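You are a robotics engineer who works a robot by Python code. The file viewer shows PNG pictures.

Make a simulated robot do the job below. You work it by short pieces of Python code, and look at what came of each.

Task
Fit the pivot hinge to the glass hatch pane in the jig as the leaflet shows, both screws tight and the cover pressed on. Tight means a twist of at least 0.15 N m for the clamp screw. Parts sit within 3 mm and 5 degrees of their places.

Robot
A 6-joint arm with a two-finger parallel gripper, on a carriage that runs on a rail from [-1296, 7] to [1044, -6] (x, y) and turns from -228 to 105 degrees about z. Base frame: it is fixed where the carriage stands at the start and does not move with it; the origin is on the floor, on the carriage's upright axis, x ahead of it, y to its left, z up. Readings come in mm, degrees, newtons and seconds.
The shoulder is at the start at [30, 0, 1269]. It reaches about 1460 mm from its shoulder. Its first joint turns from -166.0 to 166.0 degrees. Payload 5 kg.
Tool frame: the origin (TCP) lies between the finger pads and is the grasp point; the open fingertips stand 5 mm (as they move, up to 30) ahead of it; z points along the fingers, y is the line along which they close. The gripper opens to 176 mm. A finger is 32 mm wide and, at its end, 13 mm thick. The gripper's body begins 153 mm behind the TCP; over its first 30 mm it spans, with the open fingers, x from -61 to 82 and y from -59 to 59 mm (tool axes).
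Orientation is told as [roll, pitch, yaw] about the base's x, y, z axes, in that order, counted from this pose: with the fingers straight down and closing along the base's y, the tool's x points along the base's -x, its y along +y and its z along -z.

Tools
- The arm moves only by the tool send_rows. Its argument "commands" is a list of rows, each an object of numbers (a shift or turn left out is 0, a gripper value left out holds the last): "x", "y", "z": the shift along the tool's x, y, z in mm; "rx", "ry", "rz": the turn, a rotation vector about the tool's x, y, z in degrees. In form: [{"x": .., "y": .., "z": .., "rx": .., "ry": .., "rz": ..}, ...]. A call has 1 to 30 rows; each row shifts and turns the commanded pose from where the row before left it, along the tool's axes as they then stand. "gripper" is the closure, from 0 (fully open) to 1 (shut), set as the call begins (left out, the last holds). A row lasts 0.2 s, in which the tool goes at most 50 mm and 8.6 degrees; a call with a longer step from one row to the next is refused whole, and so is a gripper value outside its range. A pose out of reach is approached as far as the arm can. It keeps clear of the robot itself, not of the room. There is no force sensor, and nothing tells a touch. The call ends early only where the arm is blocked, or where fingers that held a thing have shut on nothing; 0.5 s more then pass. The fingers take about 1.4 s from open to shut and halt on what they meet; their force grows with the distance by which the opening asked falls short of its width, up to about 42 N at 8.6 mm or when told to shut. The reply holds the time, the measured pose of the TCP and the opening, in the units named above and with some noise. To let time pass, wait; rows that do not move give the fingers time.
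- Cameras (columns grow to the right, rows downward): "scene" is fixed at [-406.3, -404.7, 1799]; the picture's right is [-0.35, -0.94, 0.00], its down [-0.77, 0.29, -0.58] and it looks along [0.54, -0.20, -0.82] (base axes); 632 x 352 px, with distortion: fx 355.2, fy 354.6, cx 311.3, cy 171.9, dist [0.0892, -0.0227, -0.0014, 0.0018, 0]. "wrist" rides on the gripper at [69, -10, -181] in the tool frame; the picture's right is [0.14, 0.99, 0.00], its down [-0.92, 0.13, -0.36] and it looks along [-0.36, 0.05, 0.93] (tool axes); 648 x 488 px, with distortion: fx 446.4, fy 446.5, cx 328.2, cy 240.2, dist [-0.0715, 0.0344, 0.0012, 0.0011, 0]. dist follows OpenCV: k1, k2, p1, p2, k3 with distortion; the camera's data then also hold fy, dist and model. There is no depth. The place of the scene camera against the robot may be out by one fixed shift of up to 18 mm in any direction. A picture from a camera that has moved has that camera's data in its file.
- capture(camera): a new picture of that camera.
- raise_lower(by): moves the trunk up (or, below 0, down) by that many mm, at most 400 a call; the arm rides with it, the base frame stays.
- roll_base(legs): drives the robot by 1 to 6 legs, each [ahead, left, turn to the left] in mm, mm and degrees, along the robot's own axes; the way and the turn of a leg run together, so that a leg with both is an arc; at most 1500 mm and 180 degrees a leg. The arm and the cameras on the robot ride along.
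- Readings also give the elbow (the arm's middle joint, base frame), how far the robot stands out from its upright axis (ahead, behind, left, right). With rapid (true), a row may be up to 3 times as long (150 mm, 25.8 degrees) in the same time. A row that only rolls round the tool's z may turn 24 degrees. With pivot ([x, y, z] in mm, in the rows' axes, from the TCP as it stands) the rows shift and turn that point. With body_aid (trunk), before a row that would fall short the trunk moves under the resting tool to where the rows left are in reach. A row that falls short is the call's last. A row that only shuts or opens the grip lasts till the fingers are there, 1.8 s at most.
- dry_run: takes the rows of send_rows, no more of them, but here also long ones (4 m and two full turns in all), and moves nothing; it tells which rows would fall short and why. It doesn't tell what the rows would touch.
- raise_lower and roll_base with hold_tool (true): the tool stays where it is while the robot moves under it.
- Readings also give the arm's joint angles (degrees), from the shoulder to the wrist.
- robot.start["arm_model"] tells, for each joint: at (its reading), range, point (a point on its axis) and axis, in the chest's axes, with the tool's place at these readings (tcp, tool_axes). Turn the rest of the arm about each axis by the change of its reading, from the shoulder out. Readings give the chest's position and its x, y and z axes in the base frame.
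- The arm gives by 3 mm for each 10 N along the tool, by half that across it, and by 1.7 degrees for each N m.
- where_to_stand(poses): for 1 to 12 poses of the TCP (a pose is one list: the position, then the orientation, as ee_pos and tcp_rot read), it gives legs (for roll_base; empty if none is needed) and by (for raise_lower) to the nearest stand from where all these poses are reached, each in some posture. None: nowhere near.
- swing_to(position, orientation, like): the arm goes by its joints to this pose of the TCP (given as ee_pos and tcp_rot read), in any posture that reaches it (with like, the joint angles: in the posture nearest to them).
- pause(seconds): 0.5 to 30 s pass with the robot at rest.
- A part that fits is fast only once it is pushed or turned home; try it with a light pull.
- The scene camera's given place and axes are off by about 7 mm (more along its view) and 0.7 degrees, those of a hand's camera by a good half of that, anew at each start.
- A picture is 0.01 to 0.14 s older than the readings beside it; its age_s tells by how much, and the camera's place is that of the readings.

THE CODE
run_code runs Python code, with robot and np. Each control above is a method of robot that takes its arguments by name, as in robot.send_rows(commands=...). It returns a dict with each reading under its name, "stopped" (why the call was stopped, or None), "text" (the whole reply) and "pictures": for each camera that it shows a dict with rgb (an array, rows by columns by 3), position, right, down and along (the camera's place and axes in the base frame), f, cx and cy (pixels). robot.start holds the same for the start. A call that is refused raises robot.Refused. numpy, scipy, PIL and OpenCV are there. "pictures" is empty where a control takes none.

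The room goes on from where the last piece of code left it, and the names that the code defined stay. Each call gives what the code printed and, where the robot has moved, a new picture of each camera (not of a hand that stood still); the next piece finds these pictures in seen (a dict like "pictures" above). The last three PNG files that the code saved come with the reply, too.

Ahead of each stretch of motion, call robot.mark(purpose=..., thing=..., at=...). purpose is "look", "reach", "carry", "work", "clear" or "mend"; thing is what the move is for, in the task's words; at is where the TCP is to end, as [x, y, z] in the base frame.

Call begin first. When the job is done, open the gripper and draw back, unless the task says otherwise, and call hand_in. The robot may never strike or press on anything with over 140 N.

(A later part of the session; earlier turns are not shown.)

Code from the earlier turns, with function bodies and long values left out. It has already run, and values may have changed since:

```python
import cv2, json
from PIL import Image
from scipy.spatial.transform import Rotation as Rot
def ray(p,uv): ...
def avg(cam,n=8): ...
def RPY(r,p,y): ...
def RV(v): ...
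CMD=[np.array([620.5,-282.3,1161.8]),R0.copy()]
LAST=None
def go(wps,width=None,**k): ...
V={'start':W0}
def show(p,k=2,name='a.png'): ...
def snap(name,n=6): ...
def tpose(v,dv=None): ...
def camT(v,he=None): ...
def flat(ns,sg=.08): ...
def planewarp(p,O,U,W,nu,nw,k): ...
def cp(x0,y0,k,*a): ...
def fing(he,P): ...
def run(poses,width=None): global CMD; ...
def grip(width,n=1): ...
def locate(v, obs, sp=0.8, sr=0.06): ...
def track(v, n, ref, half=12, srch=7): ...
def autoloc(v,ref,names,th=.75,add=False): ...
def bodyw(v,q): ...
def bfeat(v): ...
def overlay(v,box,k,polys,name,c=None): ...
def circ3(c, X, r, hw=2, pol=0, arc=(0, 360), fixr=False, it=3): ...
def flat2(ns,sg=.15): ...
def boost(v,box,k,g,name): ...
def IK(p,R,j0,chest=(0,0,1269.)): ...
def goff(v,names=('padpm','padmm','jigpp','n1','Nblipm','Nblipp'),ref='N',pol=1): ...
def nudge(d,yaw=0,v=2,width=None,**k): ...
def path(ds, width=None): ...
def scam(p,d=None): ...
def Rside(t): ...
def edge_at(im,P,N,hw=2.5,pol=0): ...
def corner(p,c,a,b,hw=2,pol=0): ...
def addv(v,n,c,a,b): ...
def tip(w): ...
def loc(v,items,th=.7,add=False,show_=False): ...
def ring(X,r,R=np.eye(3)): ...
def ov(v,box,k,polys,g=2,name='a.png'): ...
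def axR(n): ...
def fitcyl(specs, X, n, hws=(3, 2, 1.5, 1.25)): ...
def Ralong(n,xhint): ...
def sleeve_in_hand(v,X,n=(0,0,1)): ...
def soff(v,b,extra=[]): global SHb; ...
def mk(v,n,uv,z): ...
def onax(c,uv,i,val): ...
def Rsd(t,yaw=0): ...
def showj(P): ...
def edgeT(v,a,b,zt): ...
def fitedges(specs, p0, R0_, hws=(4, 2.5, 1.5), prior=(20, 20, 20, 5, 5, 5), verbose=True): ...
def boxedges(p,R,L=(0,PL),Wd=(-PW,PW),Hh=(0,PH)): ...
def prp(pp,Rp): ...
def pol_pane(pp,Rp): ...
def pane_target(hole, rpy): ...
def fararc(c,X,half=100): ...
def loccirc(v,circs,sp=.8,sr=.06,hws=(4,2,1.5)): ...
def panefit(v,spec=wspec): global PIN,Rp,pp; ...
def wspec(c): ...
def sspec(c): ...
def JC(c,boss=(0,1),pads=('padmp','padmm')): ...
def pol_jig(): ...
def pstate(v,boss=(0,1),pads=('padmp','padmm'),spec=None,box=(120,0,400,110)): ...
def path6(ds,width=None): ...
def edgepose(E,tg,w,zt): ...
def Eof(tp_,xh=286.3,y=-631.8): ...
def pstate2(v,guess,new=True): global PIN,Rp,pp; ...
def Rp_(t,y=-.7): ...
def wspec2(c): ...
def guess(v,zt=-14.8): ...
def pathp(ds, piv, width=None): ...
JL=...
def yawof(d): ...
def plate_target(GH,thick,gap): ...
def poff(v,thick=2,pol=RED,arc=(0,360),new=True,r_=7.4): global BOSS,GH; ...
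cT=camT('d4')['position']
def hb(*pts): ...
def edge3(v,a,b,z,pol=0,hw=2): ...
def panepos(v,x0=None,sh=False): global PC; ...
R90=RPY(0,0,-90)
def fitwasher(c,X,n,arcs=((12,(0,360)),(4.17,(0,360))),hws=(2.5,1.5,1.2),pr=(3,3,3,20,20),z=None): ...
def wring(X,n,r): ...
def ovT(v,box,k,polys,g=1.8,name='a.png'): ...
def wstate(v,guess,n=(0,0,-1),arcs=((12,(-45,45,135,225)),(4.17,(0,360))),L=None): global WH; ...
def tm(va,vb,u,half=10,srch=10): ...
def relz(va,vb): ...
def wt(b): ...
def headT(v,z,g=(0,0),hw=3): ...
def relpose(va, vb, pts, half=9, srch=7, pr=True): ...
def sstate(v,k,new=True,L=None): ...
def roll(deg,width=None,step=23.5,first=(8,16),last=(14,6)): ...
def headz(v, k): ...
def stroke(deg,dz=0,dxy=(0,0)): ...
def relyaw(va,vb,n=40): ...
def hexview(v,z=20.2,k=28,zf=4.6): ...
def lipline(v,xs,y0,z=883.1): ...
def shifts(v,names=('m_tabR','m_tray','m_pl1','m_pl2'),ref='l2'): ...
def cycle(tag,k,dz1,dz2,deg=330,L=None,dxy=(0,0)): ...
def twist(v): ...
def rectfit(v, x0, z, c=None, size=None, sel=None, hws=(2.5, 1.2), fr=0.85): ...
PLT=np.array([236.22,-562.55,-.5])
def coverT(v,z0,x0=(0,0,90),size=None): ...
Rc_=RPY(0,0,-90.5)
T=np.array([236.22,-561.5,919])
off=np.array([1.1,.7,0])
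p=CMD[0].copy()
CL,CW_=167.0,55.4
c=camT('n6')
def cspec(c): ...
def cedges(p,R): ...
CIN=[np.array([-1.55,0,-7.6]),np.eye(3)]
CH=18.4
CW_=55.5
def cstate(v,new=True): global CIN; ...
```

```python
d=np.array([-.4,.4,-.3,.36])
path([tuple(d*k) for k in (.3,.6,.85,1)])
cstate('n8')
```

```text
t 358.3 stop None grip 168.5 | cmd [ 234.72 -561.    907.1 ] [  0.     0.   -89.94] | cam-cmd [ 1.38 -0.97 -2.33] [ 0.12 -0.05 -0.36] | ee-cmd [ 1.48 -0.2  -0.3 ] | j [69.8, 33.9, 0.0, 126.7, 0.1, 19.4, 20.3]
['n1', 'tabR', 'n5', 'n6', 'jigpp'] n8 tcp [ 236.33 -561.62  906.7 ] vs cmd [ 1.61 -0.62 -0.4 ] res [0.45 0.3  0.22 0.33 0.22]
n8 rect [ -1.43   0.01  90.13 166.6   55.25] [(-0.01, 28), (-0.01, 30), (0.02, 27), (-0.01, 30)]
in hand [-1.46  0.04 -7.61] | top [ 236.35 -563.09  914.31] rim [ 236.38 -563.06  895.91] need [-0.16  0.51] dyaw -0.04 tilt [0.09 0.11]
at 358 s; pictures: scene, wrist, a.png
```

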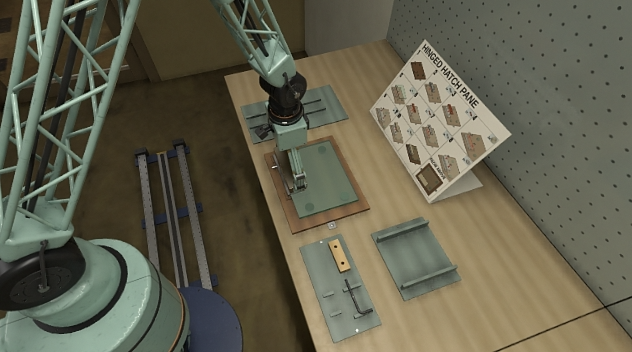

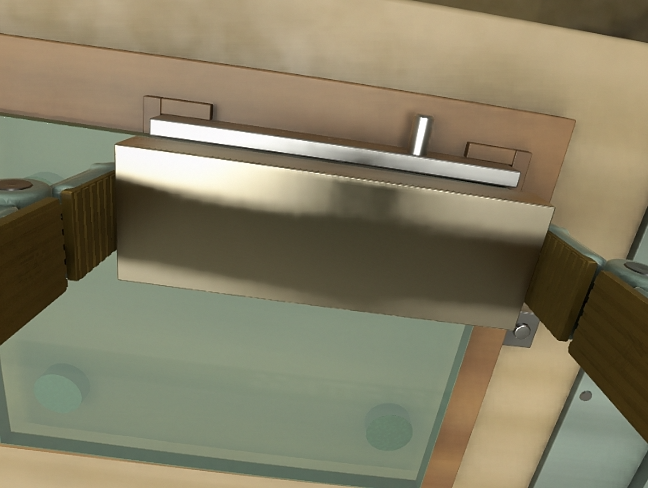

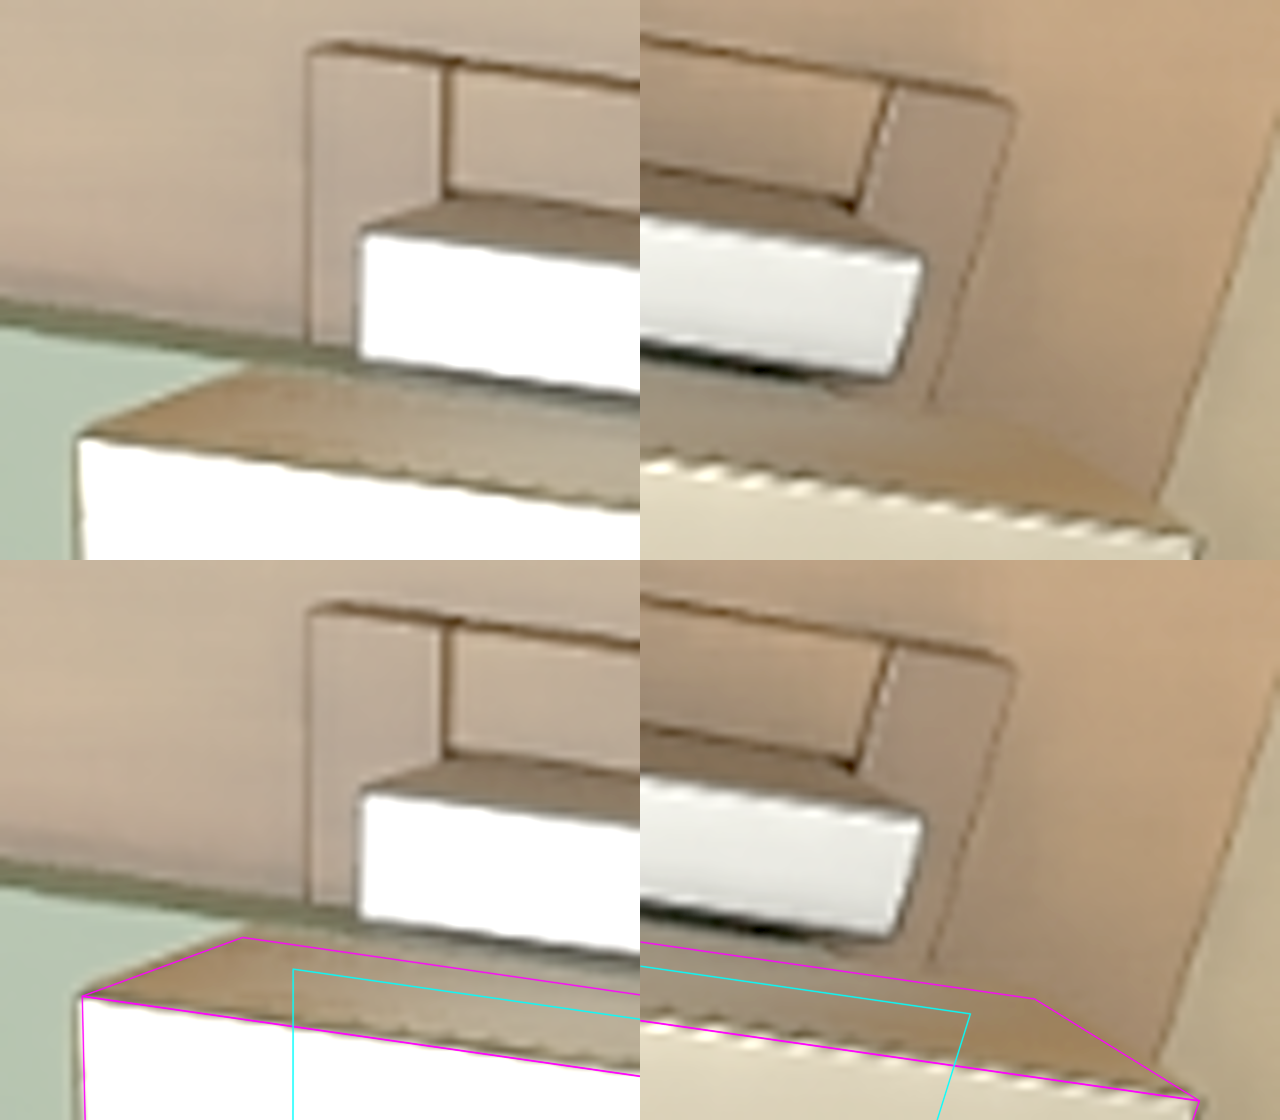

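```python
path([(0,.15,-.3),(-.05,.3,-.8),(-.05,.3,-1.6),(-.05,.3,-2.5),(-.05,.3,-3.3),(-.05,.3,-3.9),(-.05,.3,-4.2)])
cstate('n9')
```

```text
t 359.7 stop None grip 168.5 | cmd [ 234.67 -560.7   902.9 ] [  0.     0.   -89.94] | cam-cmd [ 1.37 -0.29 -1.04] [-0.04 -0.05 -0.41] | ee-cmd [ 1.83 -0.3  -0.6 ] | j [69.8, 34.3, 0.0, 126.8, 0.1, 18.9, 20.3]
['n1', 'tabR', 'n5', 'n6', 'jigpp', 'trays'] n9 tcp [ 236.43 -560.99  901.82] vs cmd [ 1.76 -0.29 -1.08] res [0.31 0.13 0.32 0.44 0.21 0.88]
n9 rect [ -1.38   0.    90.19 166.61  55.14] [(-0.02, 25), (-0.01, 30), (0.02, 29), (0.01, 30)]
in hand [-1.41  0.03 -7.62] | top [ 236.44 -562.39  909.44] rim [ 236.46 -562.4   891.04] need [-0.24 -0.15] dyaw -0.02 tilt [ 0.06 -0.02]
at 360 s; pictures: scene, wrist, a.png
```

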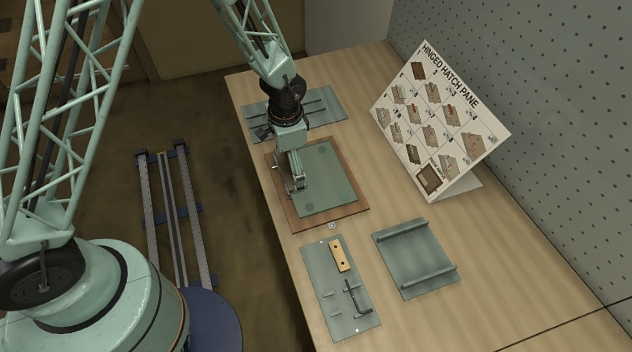

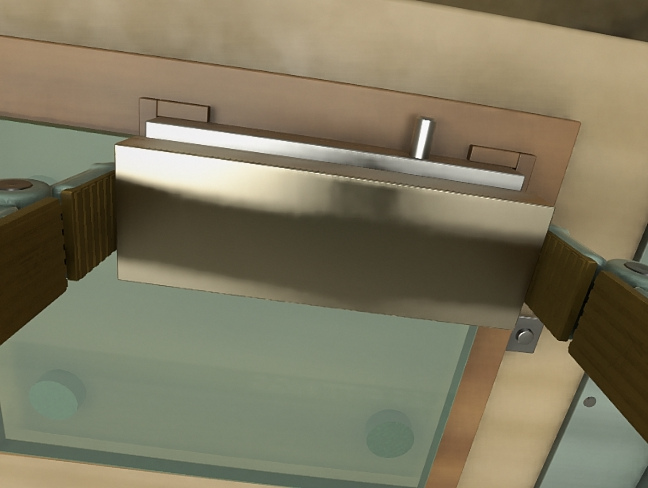

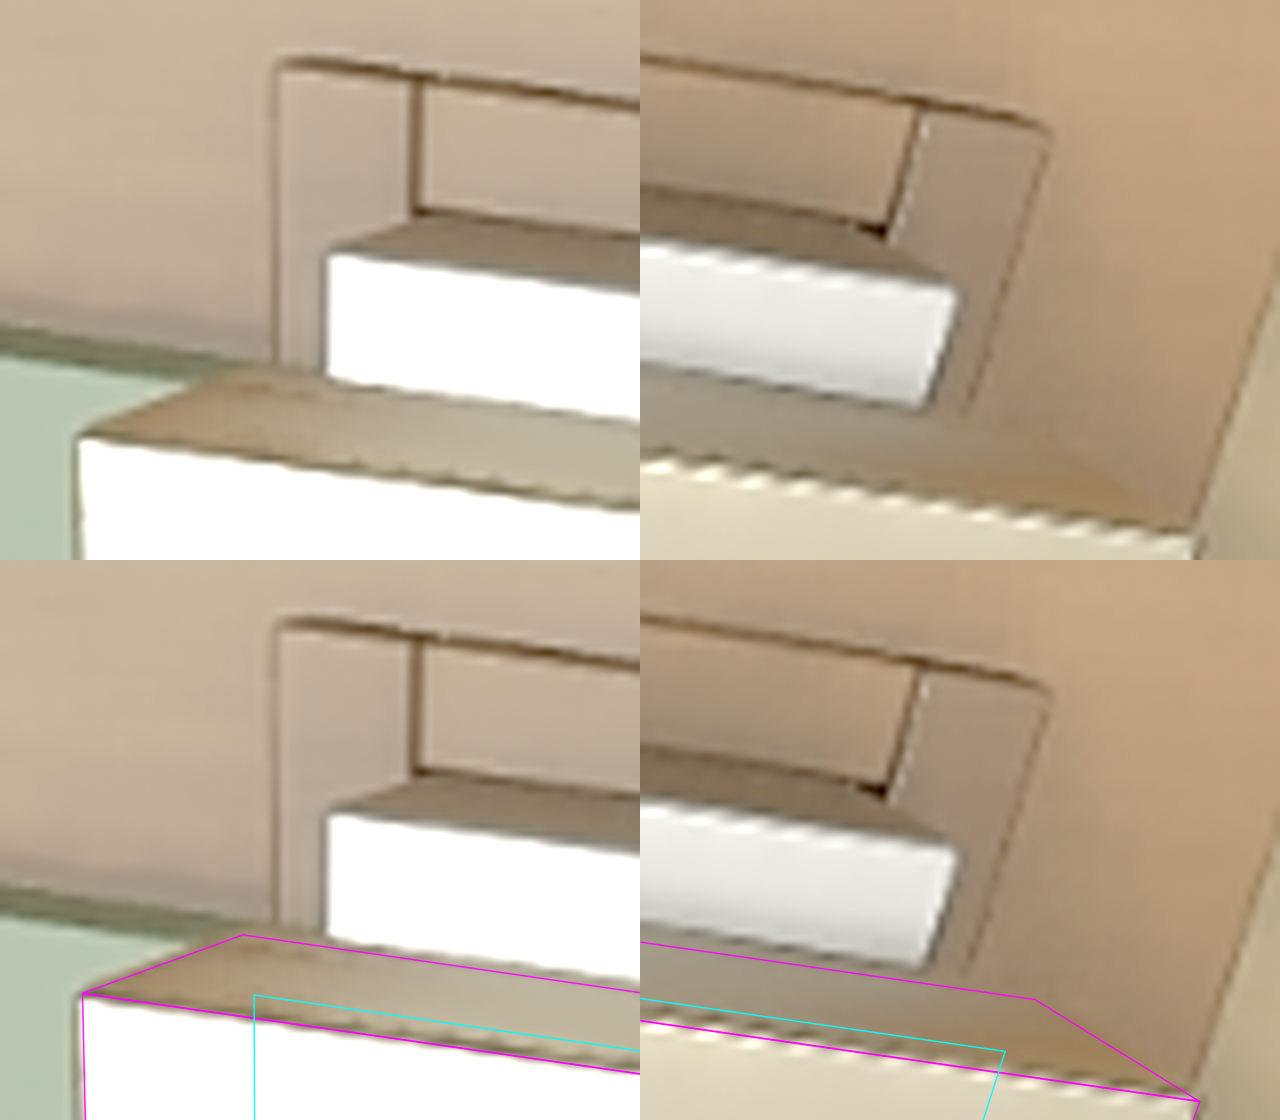

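```python
robot.mark(purpose="work",thing="cover",at=[236.3,-561.1,898.5])
path([(-.1,0,-1),(-.15,0,-2.3),(-.15,0,-3.6),(-.15,0,-4.8),(-.15,0,-5.5)])
cstate('o1')
if abs(CIN[0][2]+7.6)<.6:
    path([(0,0,-1.2),(0,0,-2.8),(0,0,-4.2),(0,0,-5)])
    cstate('o2')
```

```text
t 361.0 stop None grip 168.5 | cmd [ 234.52 -560.7   897.4 ] [  0.     0.   -89.94] | cam-cmd [0.71 0.07 1.35] [ 0.11  0.13 -0.44] | ee-cmd [ 1.58 -1.3   1.9 ] | j [69.8, 34.7, 0.0, 126.7, -0.4, 18.7, 20.8]
['n1', 'tabR', 'n5', 'n6', 'jigpp', 'trays'] o1 tcp [ 236.36 -561.22  898.73] vs cmd [ 1.84 -0.52  1.33] res [0.3  0.28 0.22 0.4  0.15 0.96]
o1 rect [ -1.43   0.03  90.17 166.63  55.23] [(-0.0, 27), (-0.02, 30), (0.02, 28), (-0.01, 30)]
in hand [-1.45  0.05 -7.64] | top [ 236.43 -562.68  906.37] rim [ 236.39 -562.65  887.97] need [-0.17  0.1 ] dyaw -0.06 tilt [-0.12  0.12]
t 361.8 stop None grip 168.5 | cmd [ 234.52 -560.7   892.4 ] [  0.     0.   -89.94] | cam-cmd [0.78 0.05 6.26] [ 0.1   0.14 -0.44] | ee-cmd [ 1.58 -1.3   6.8 ] | j [69.8, 34.7, 0.0, 126.7, -0.4, 18.7, 20.8]
['n1', 'tabR', 'n5', 'n6', 'jigpp', 'trays'] o2 tcp [ 236.4  -561.23  898.64] vs cmd [ 1.88 -0.53  6.24] res [0.3  0.28 0.22 0.4  0.15 0.96]
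o2 rect [ -1.43   0.03  90.15 166.67  55.24] [(-0.0, 28), (-0.0, 30), (-0.0, 27), (-0.02, 30)]
in hand [-1.44  0.05 -7.68] | top [ 236.46 -562.68  906.32] rim [ 236.42 -562.64  887.92] need [-0.2   0.09] dyaw -0.07 tilt [-0.13  0.11]
at 362 s; pictures: scene, wrist, a.png
```

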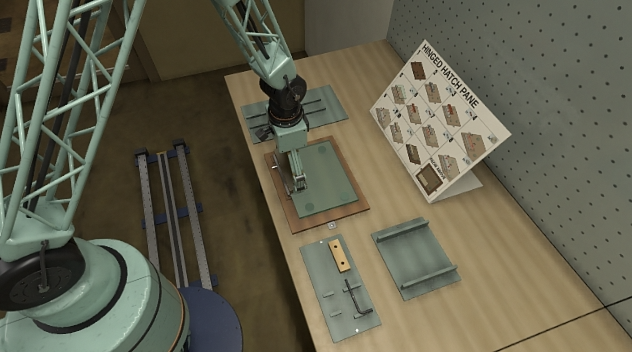

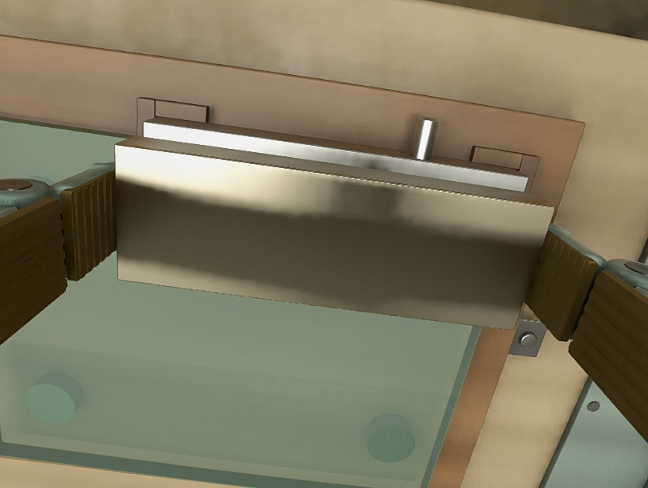

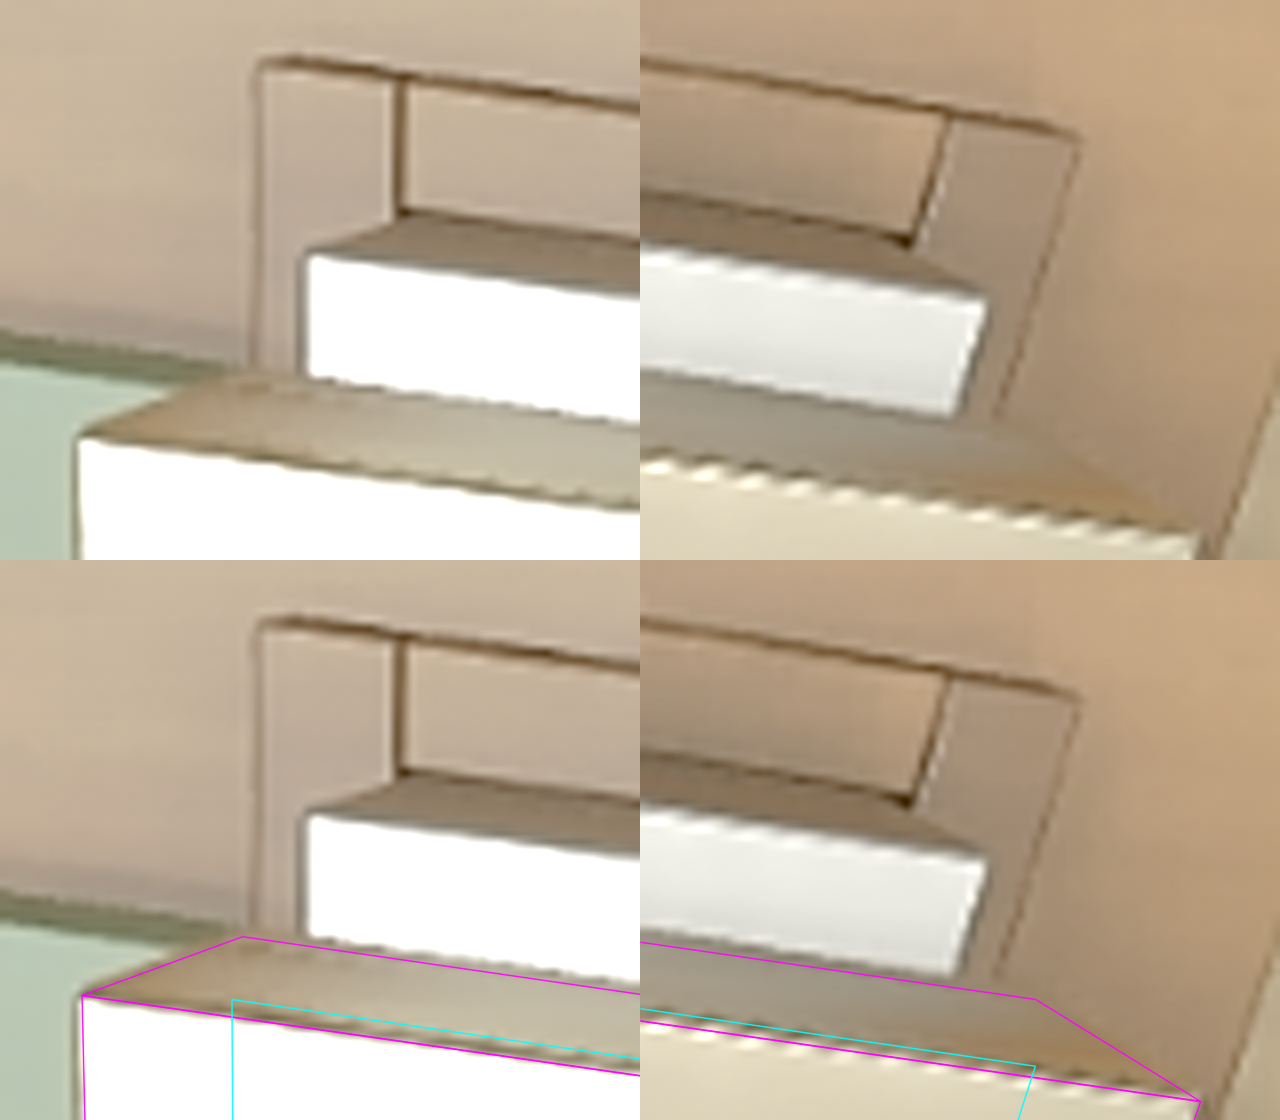

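```python
path([(0,0,-1.5),(0,0,-3.2),(0,0,-4.5),(0,0,-5),(0,0,-5)])
cstate('o3')
z=tpose('o3')[0][2];dz=z+.15+.8+2.0-CMD[0][2];print(dz)
path([(0,0,dz*k) for k in(.15,.4,.62,.78,.88,.95,1,1)])
cstate('o4')
```

```text
t 362.9 stop None grip 168.5 | cmd [ 234.52 -560.7   887.4 ] [  0.     0.   -89.94] | cam-cmd [ 2.16 -0.55  9.91] [-0.12 -0.37 -0.37] | ee-cmd [ 1.08 -0.2   9.9 ] | j [70.0, 34.8, 0.0, 127.0, 0.8, 18.0, 19.5]
['n1', 'tabR', 'n5', 'n6', 'jigpp', 'trays'] o3 tcp [ 236.2  -561.27  896.61] vs cmd [ 1.68 -0.57  9.21] res [0.33 0.38 0.22 0.29 0.19 0.82]
o3 rect [ -2.14  -0.07  90.04 168.76  55.71] [(0.0, 26), (0.0, 28), (0.02, 30), (-0.03, 30)]
in hand [-1.35 -0.18 -9.68] | top [ 235.95 -562.6   906.29] rim [ 236.07 -562.64  887.89] need [0.15 0.09] dyaw -0.16 tilt [ 0.37 -0.12]
12.158273899298706
t 364.6 stop None grip 168.5 | cmd [ 234.52 -560.7   899.56] [  0.     0.   -89.94] | cam-cmd [ 1.78 -0.38 -2.67] [-0.01 -0.47 -0.38] | ee-cmd [ 1.08 -0.2  -1.86] | j [70.0, 34.7, 0.0, 127.0, 1.1, 18.1, 19.2]
['n1', 'tabR', 'n5', 'n6', 'jigpp', 'trays'] o4 tcp [ 236.16 -561.38  896.76] vs cmd [ 1.64 -0.68 -2.8 ] res [0.35 0.25 0.3  0.48 0.3  1.17]
o4 rect [ -2.12  -0.1   89.99 168.52  55.75] [(-0.01, 28), (0.01, 22), (-0.01, 29), (-0.02, 30)]
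in hand [-1.42 -0.19 -9.46] | top [ 235.89 -562.8   906.22] rim [ 236.04 -562.8   887.83] need [0.18 0.25] dyaw -0.23 tilt [0.48 0.01]
at 365 s; pictures: scene, wrist, a.png
```

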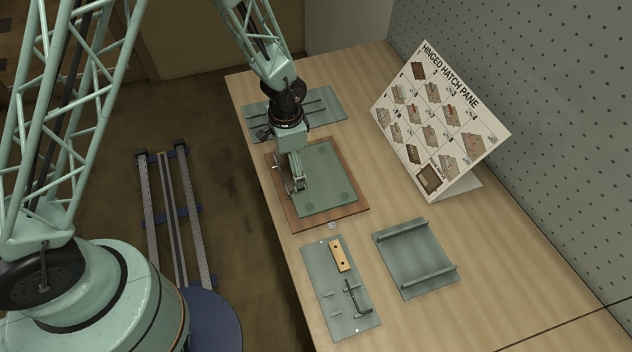

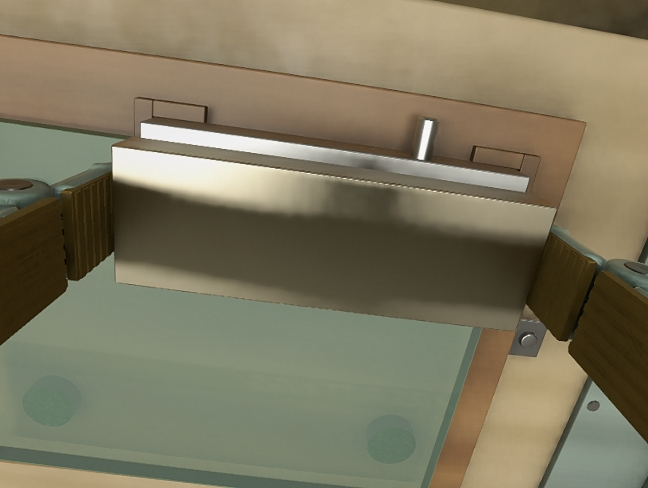

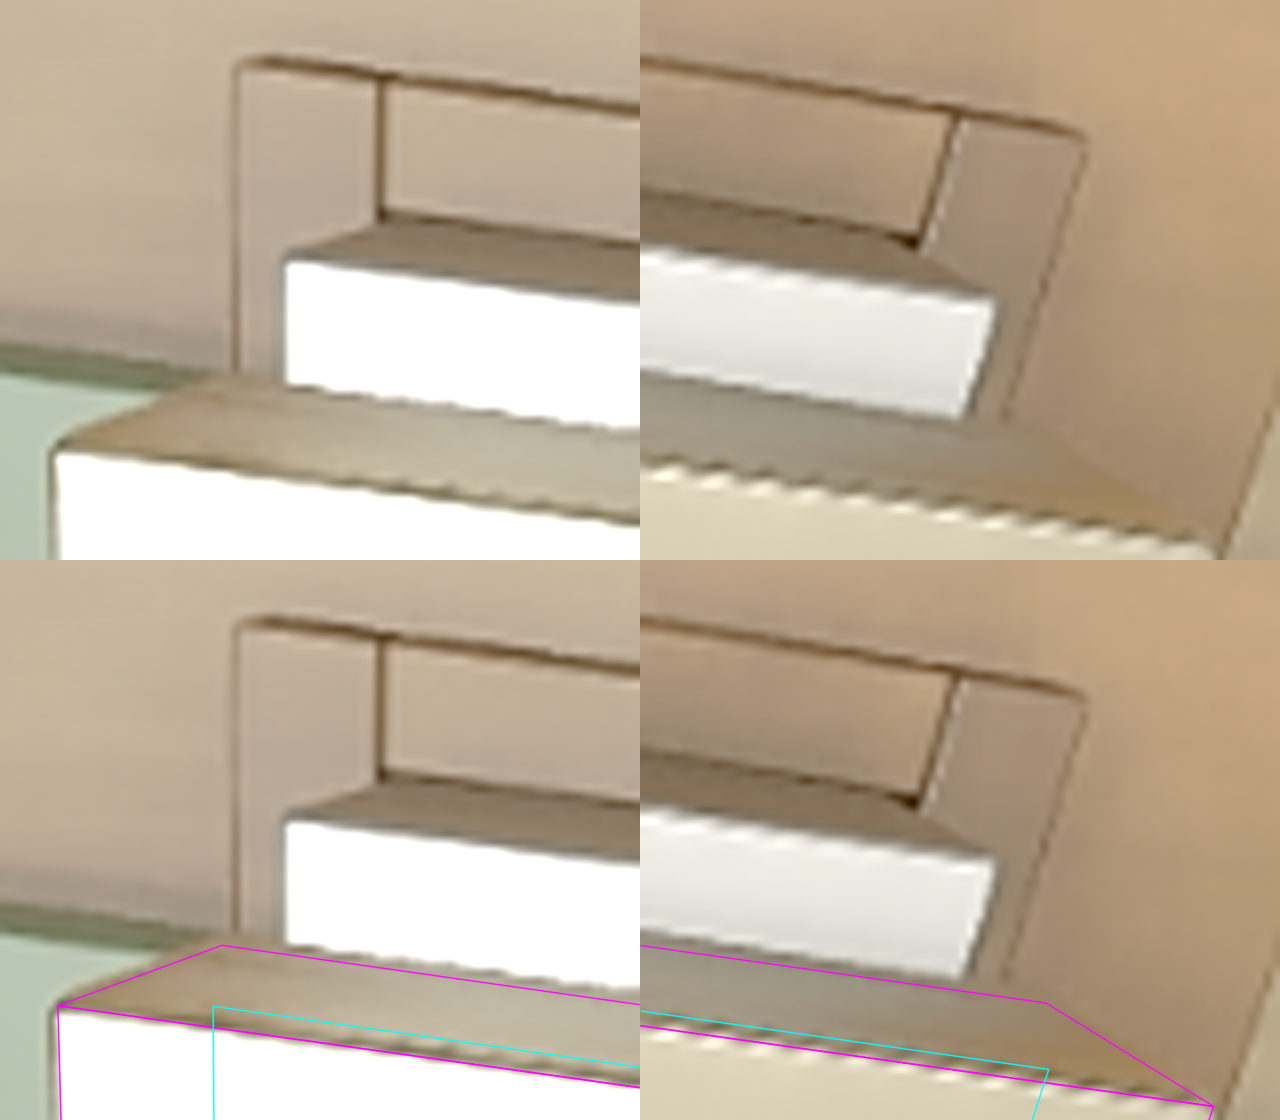

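```python
path([(0,0,.4),(0,0,.8),(0,0,1.0),(0,0,1.0)])
cstate('o5')
```

```text
t 365.5 stop None grip 168.5 | cmd [ 234.52 -560.7   900.56] [  0.     0.   -89.94] | cam-cmd [ 1.73 -0.4  -3.59] [ 0.02 -0.48 -0.37] | ee-cmd [ 0.98 -0.3  -2.86] | j [70.1, 34.7, 0.0, 127.0, 1.1, 18.1, 19.1]
['n1', 'tabR', 'n5', 'n6', 'jigpp', 'trays'] o5 tcp [ 236.02 -561.37  896.88] vs cmd [ 1.5  -0.67 -3.68] res [0.36 0.3  0.23 0.51 0.23 1.13]
o5 rect [ -2.11  -0.1   89.99 168.53  55.74] [(0.01, 27), (0.01, 22), (0.03, 29), (0.0, 30)]
in hand [-1.41 -0.2  -9.47] | top [ 235.74 -562.79  906.35] rim [ 235.89 -562.78  887.95] need [0.33 0.23] dyaw -0.25 tilt [0.49 0.04]
at 366 s; pictures: scene, wrist, a.png
```

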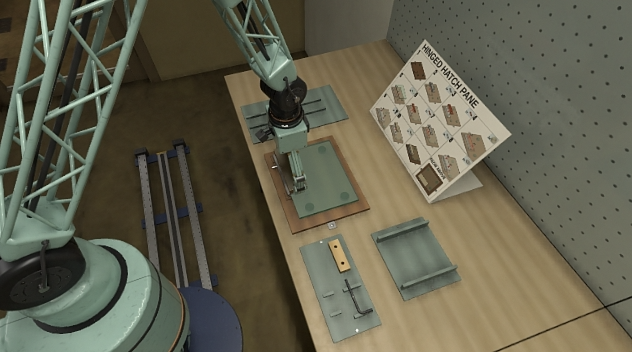

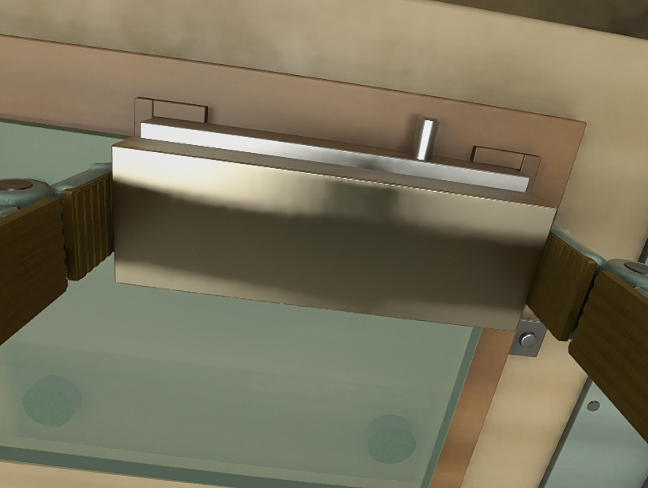

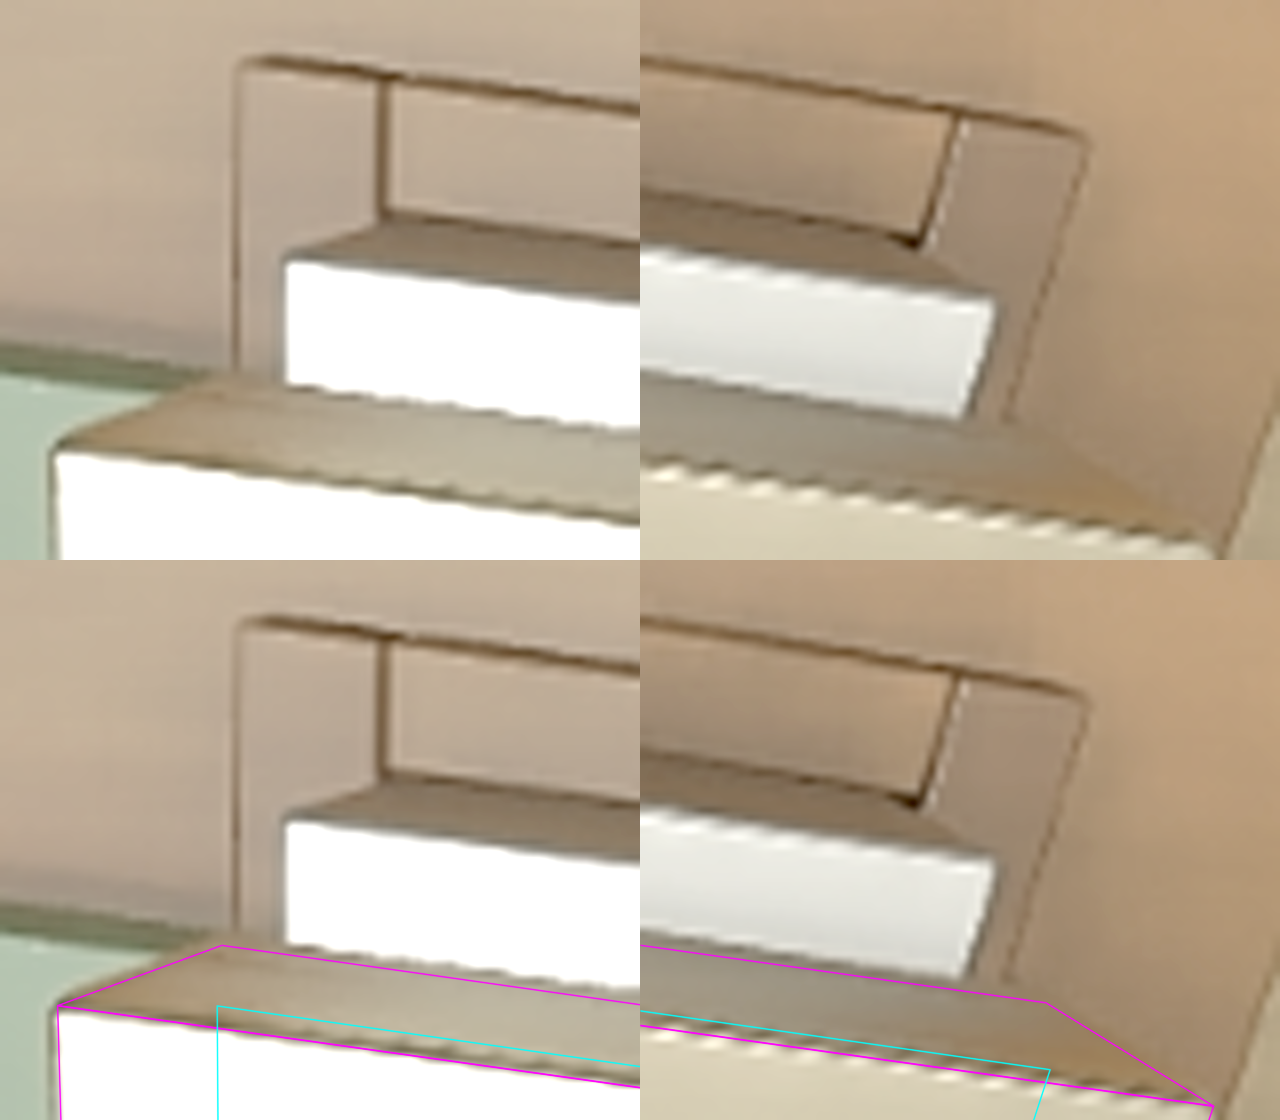

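```python
path([(0,0,-1.2),(0,0,-2.4),(0,0,-3)])
robot.mark(purpose="clear",thing="cover",at=[205,-560,1010])
grip(176)
p=CMD[0].copy()
go([(p+[0,0,40],CMD[1]),([205,-560,1010],R90)],v=32,blend=15)
snap('o6',25);loc('o6',JL+[('jigmm','U')],th=.55)
rectfit('o6',[236,-562.7,-.5,167,55.4],906.3)
rectfit('o6',[191.2,-632.2,-1.,250,190],883.3,sel=[(-.9,-.5),(-.9,-.4,.5,.95),(-.9,-.35),(-.9,.9)])
rectfit('o6',[191.3,-628,-.3,310,249],863.5,sel=[(.35,.95),(.5,.95),(-.9,.9),(-.8,.8)])
show(V['o6'],name='a.png')
S_=avg('scene',10);A=robot.start['pictures']['scene']['rgb']
Image.fromarray(np.hstack([cv2.resize(np.asarray(x)[30:352,215:530],None,fx=2.6,fy=2.6,interpolation=cv2.INTER_CUBIC).astype(np.uint8) for x in(A,S_['rgb'])])).save('b.png')
```

```text
t 366.2 stop None grip 168.5 | cmd [ 234.52 -560.7   897.56] [  0.     0.   -89.94] | cam-cmd [ 1.72 -0.34 -0.78] [-0.09 -0.42 -0.38] | ee-cmd [ 0.98 -0.2  -0.06] | j [70.0, 34.8, 0.0, 127.0, 0.8, 18.0, 19.5]
t 367.0 stop None grip 176.0 | cmd [ 234.52 -560.7   897.56] [  0.     0.   -89.94] | cam-cmd [ 2.9  -0.38 -0.77] [ 0.08  0.06 -0.29] | ee-cmd [ 1.28 -0.2   0.04] | j [69.8, 34.8, 0.0, 126.8, -0.3, 18.5, 20.7]
t 368.7 stop None grip 176.0 | cmd [ 205. -560. 1010.] [  0.   0. -90.] | cam-cmd [ 1.26  2.02 -1.97] [ 0.05  0.08 -0.17] | ee-cmd [ 2.   1.3 -1.5] | j [72.4, 24.6, 0.0, 125.3, -0.2, 30.1, 18.0]
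['jigmp', 'n1', 'tabR', 'n6', 'jigpp', 'jigmm', 'jigpm'] o6 tcp [ 206.97 -558.66 1009.12] vs cmd [ 1.97  1.34 -0.88] res [0.4  0.92 0.19 0.47 0.06 1.21 0.36]
o6 rect [ 236.15 -562.58   -0.32  167.02   54.77] [(0.02, 30), (0.02, 30), (0.02, 30), (0.0, 28)]
o6 rect [ 191.12 -632.09   -0.85  250.64  190.08] [(0.04, 30), (-0.04, 60), (-0.03, 30), (-0.02, 30)]
o6 rect [ 190.96 -628.25   -0.29  310.56  249.04] [(0.01, 30), (-0.04, 30), (0.02, 28), (0.01, 30)]
at 369 s; pictures: scene, wrist, a.png, b.png
```

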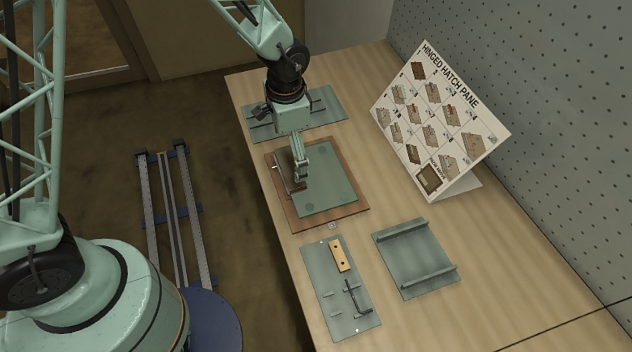

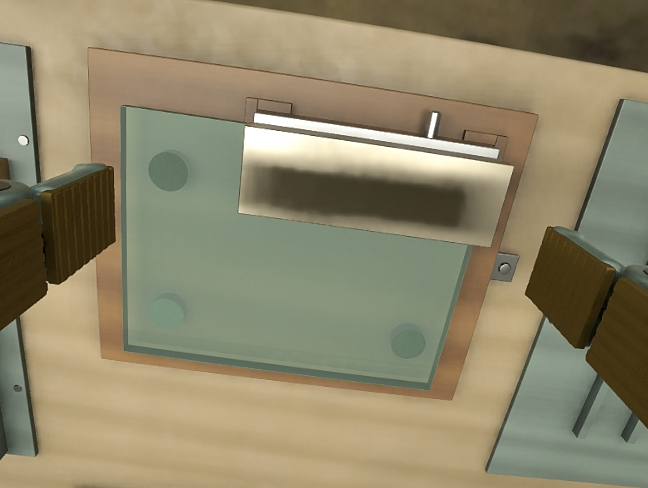

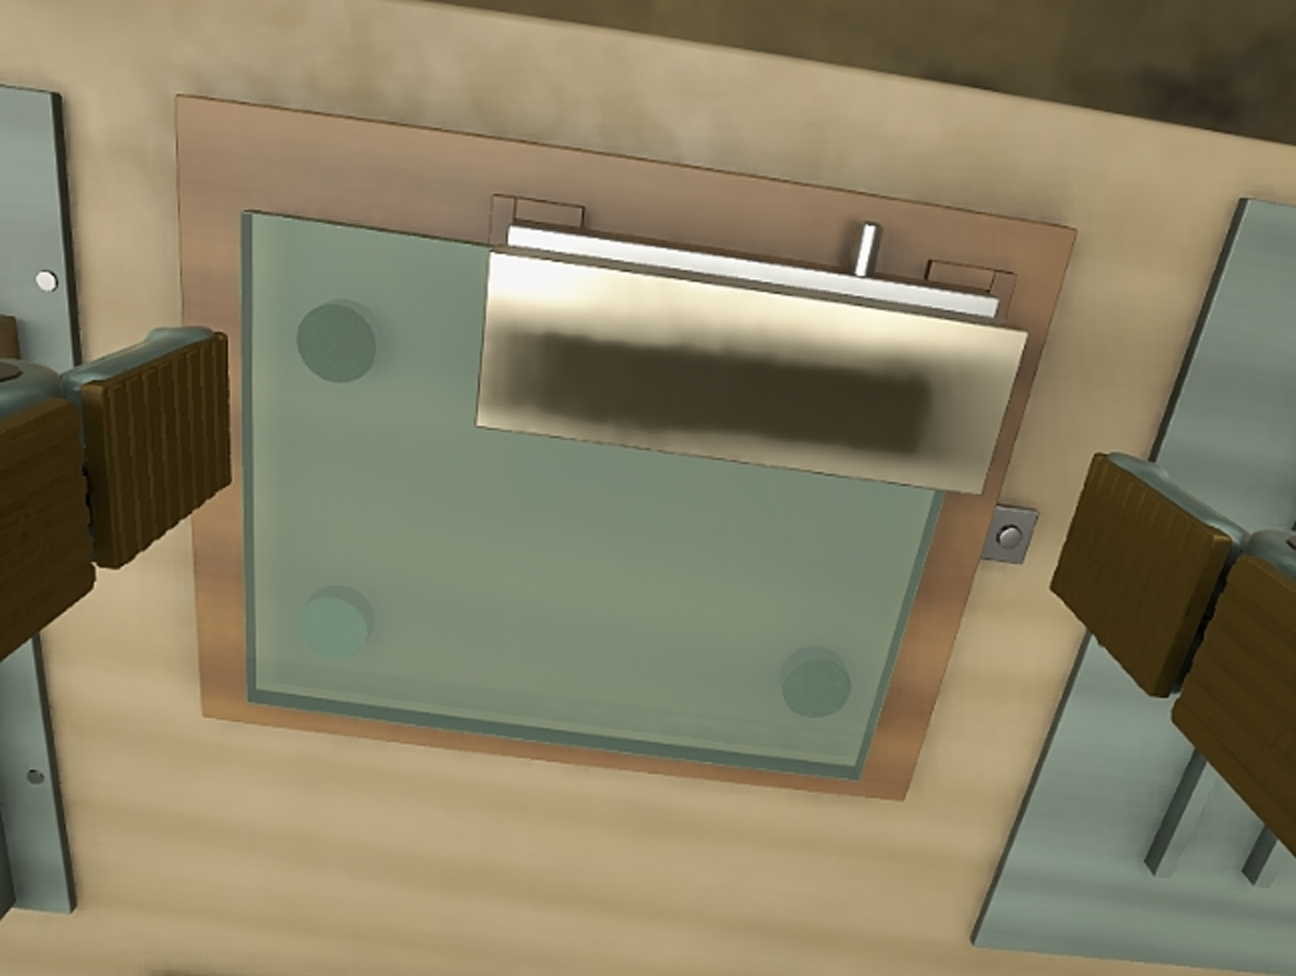

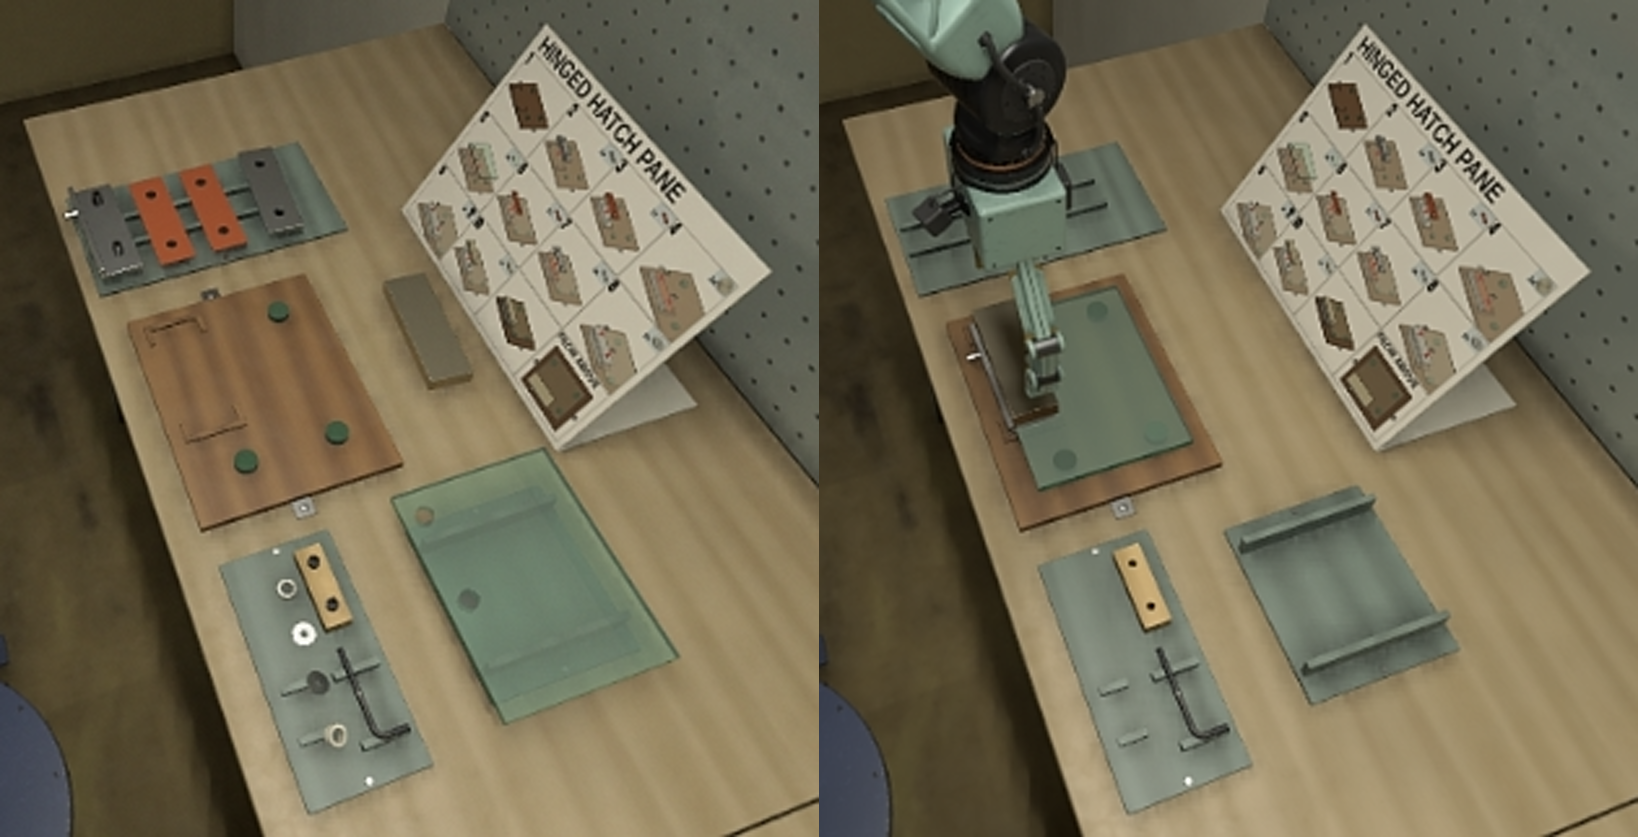

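Request:
hand_in()

```text
Handed in.
```

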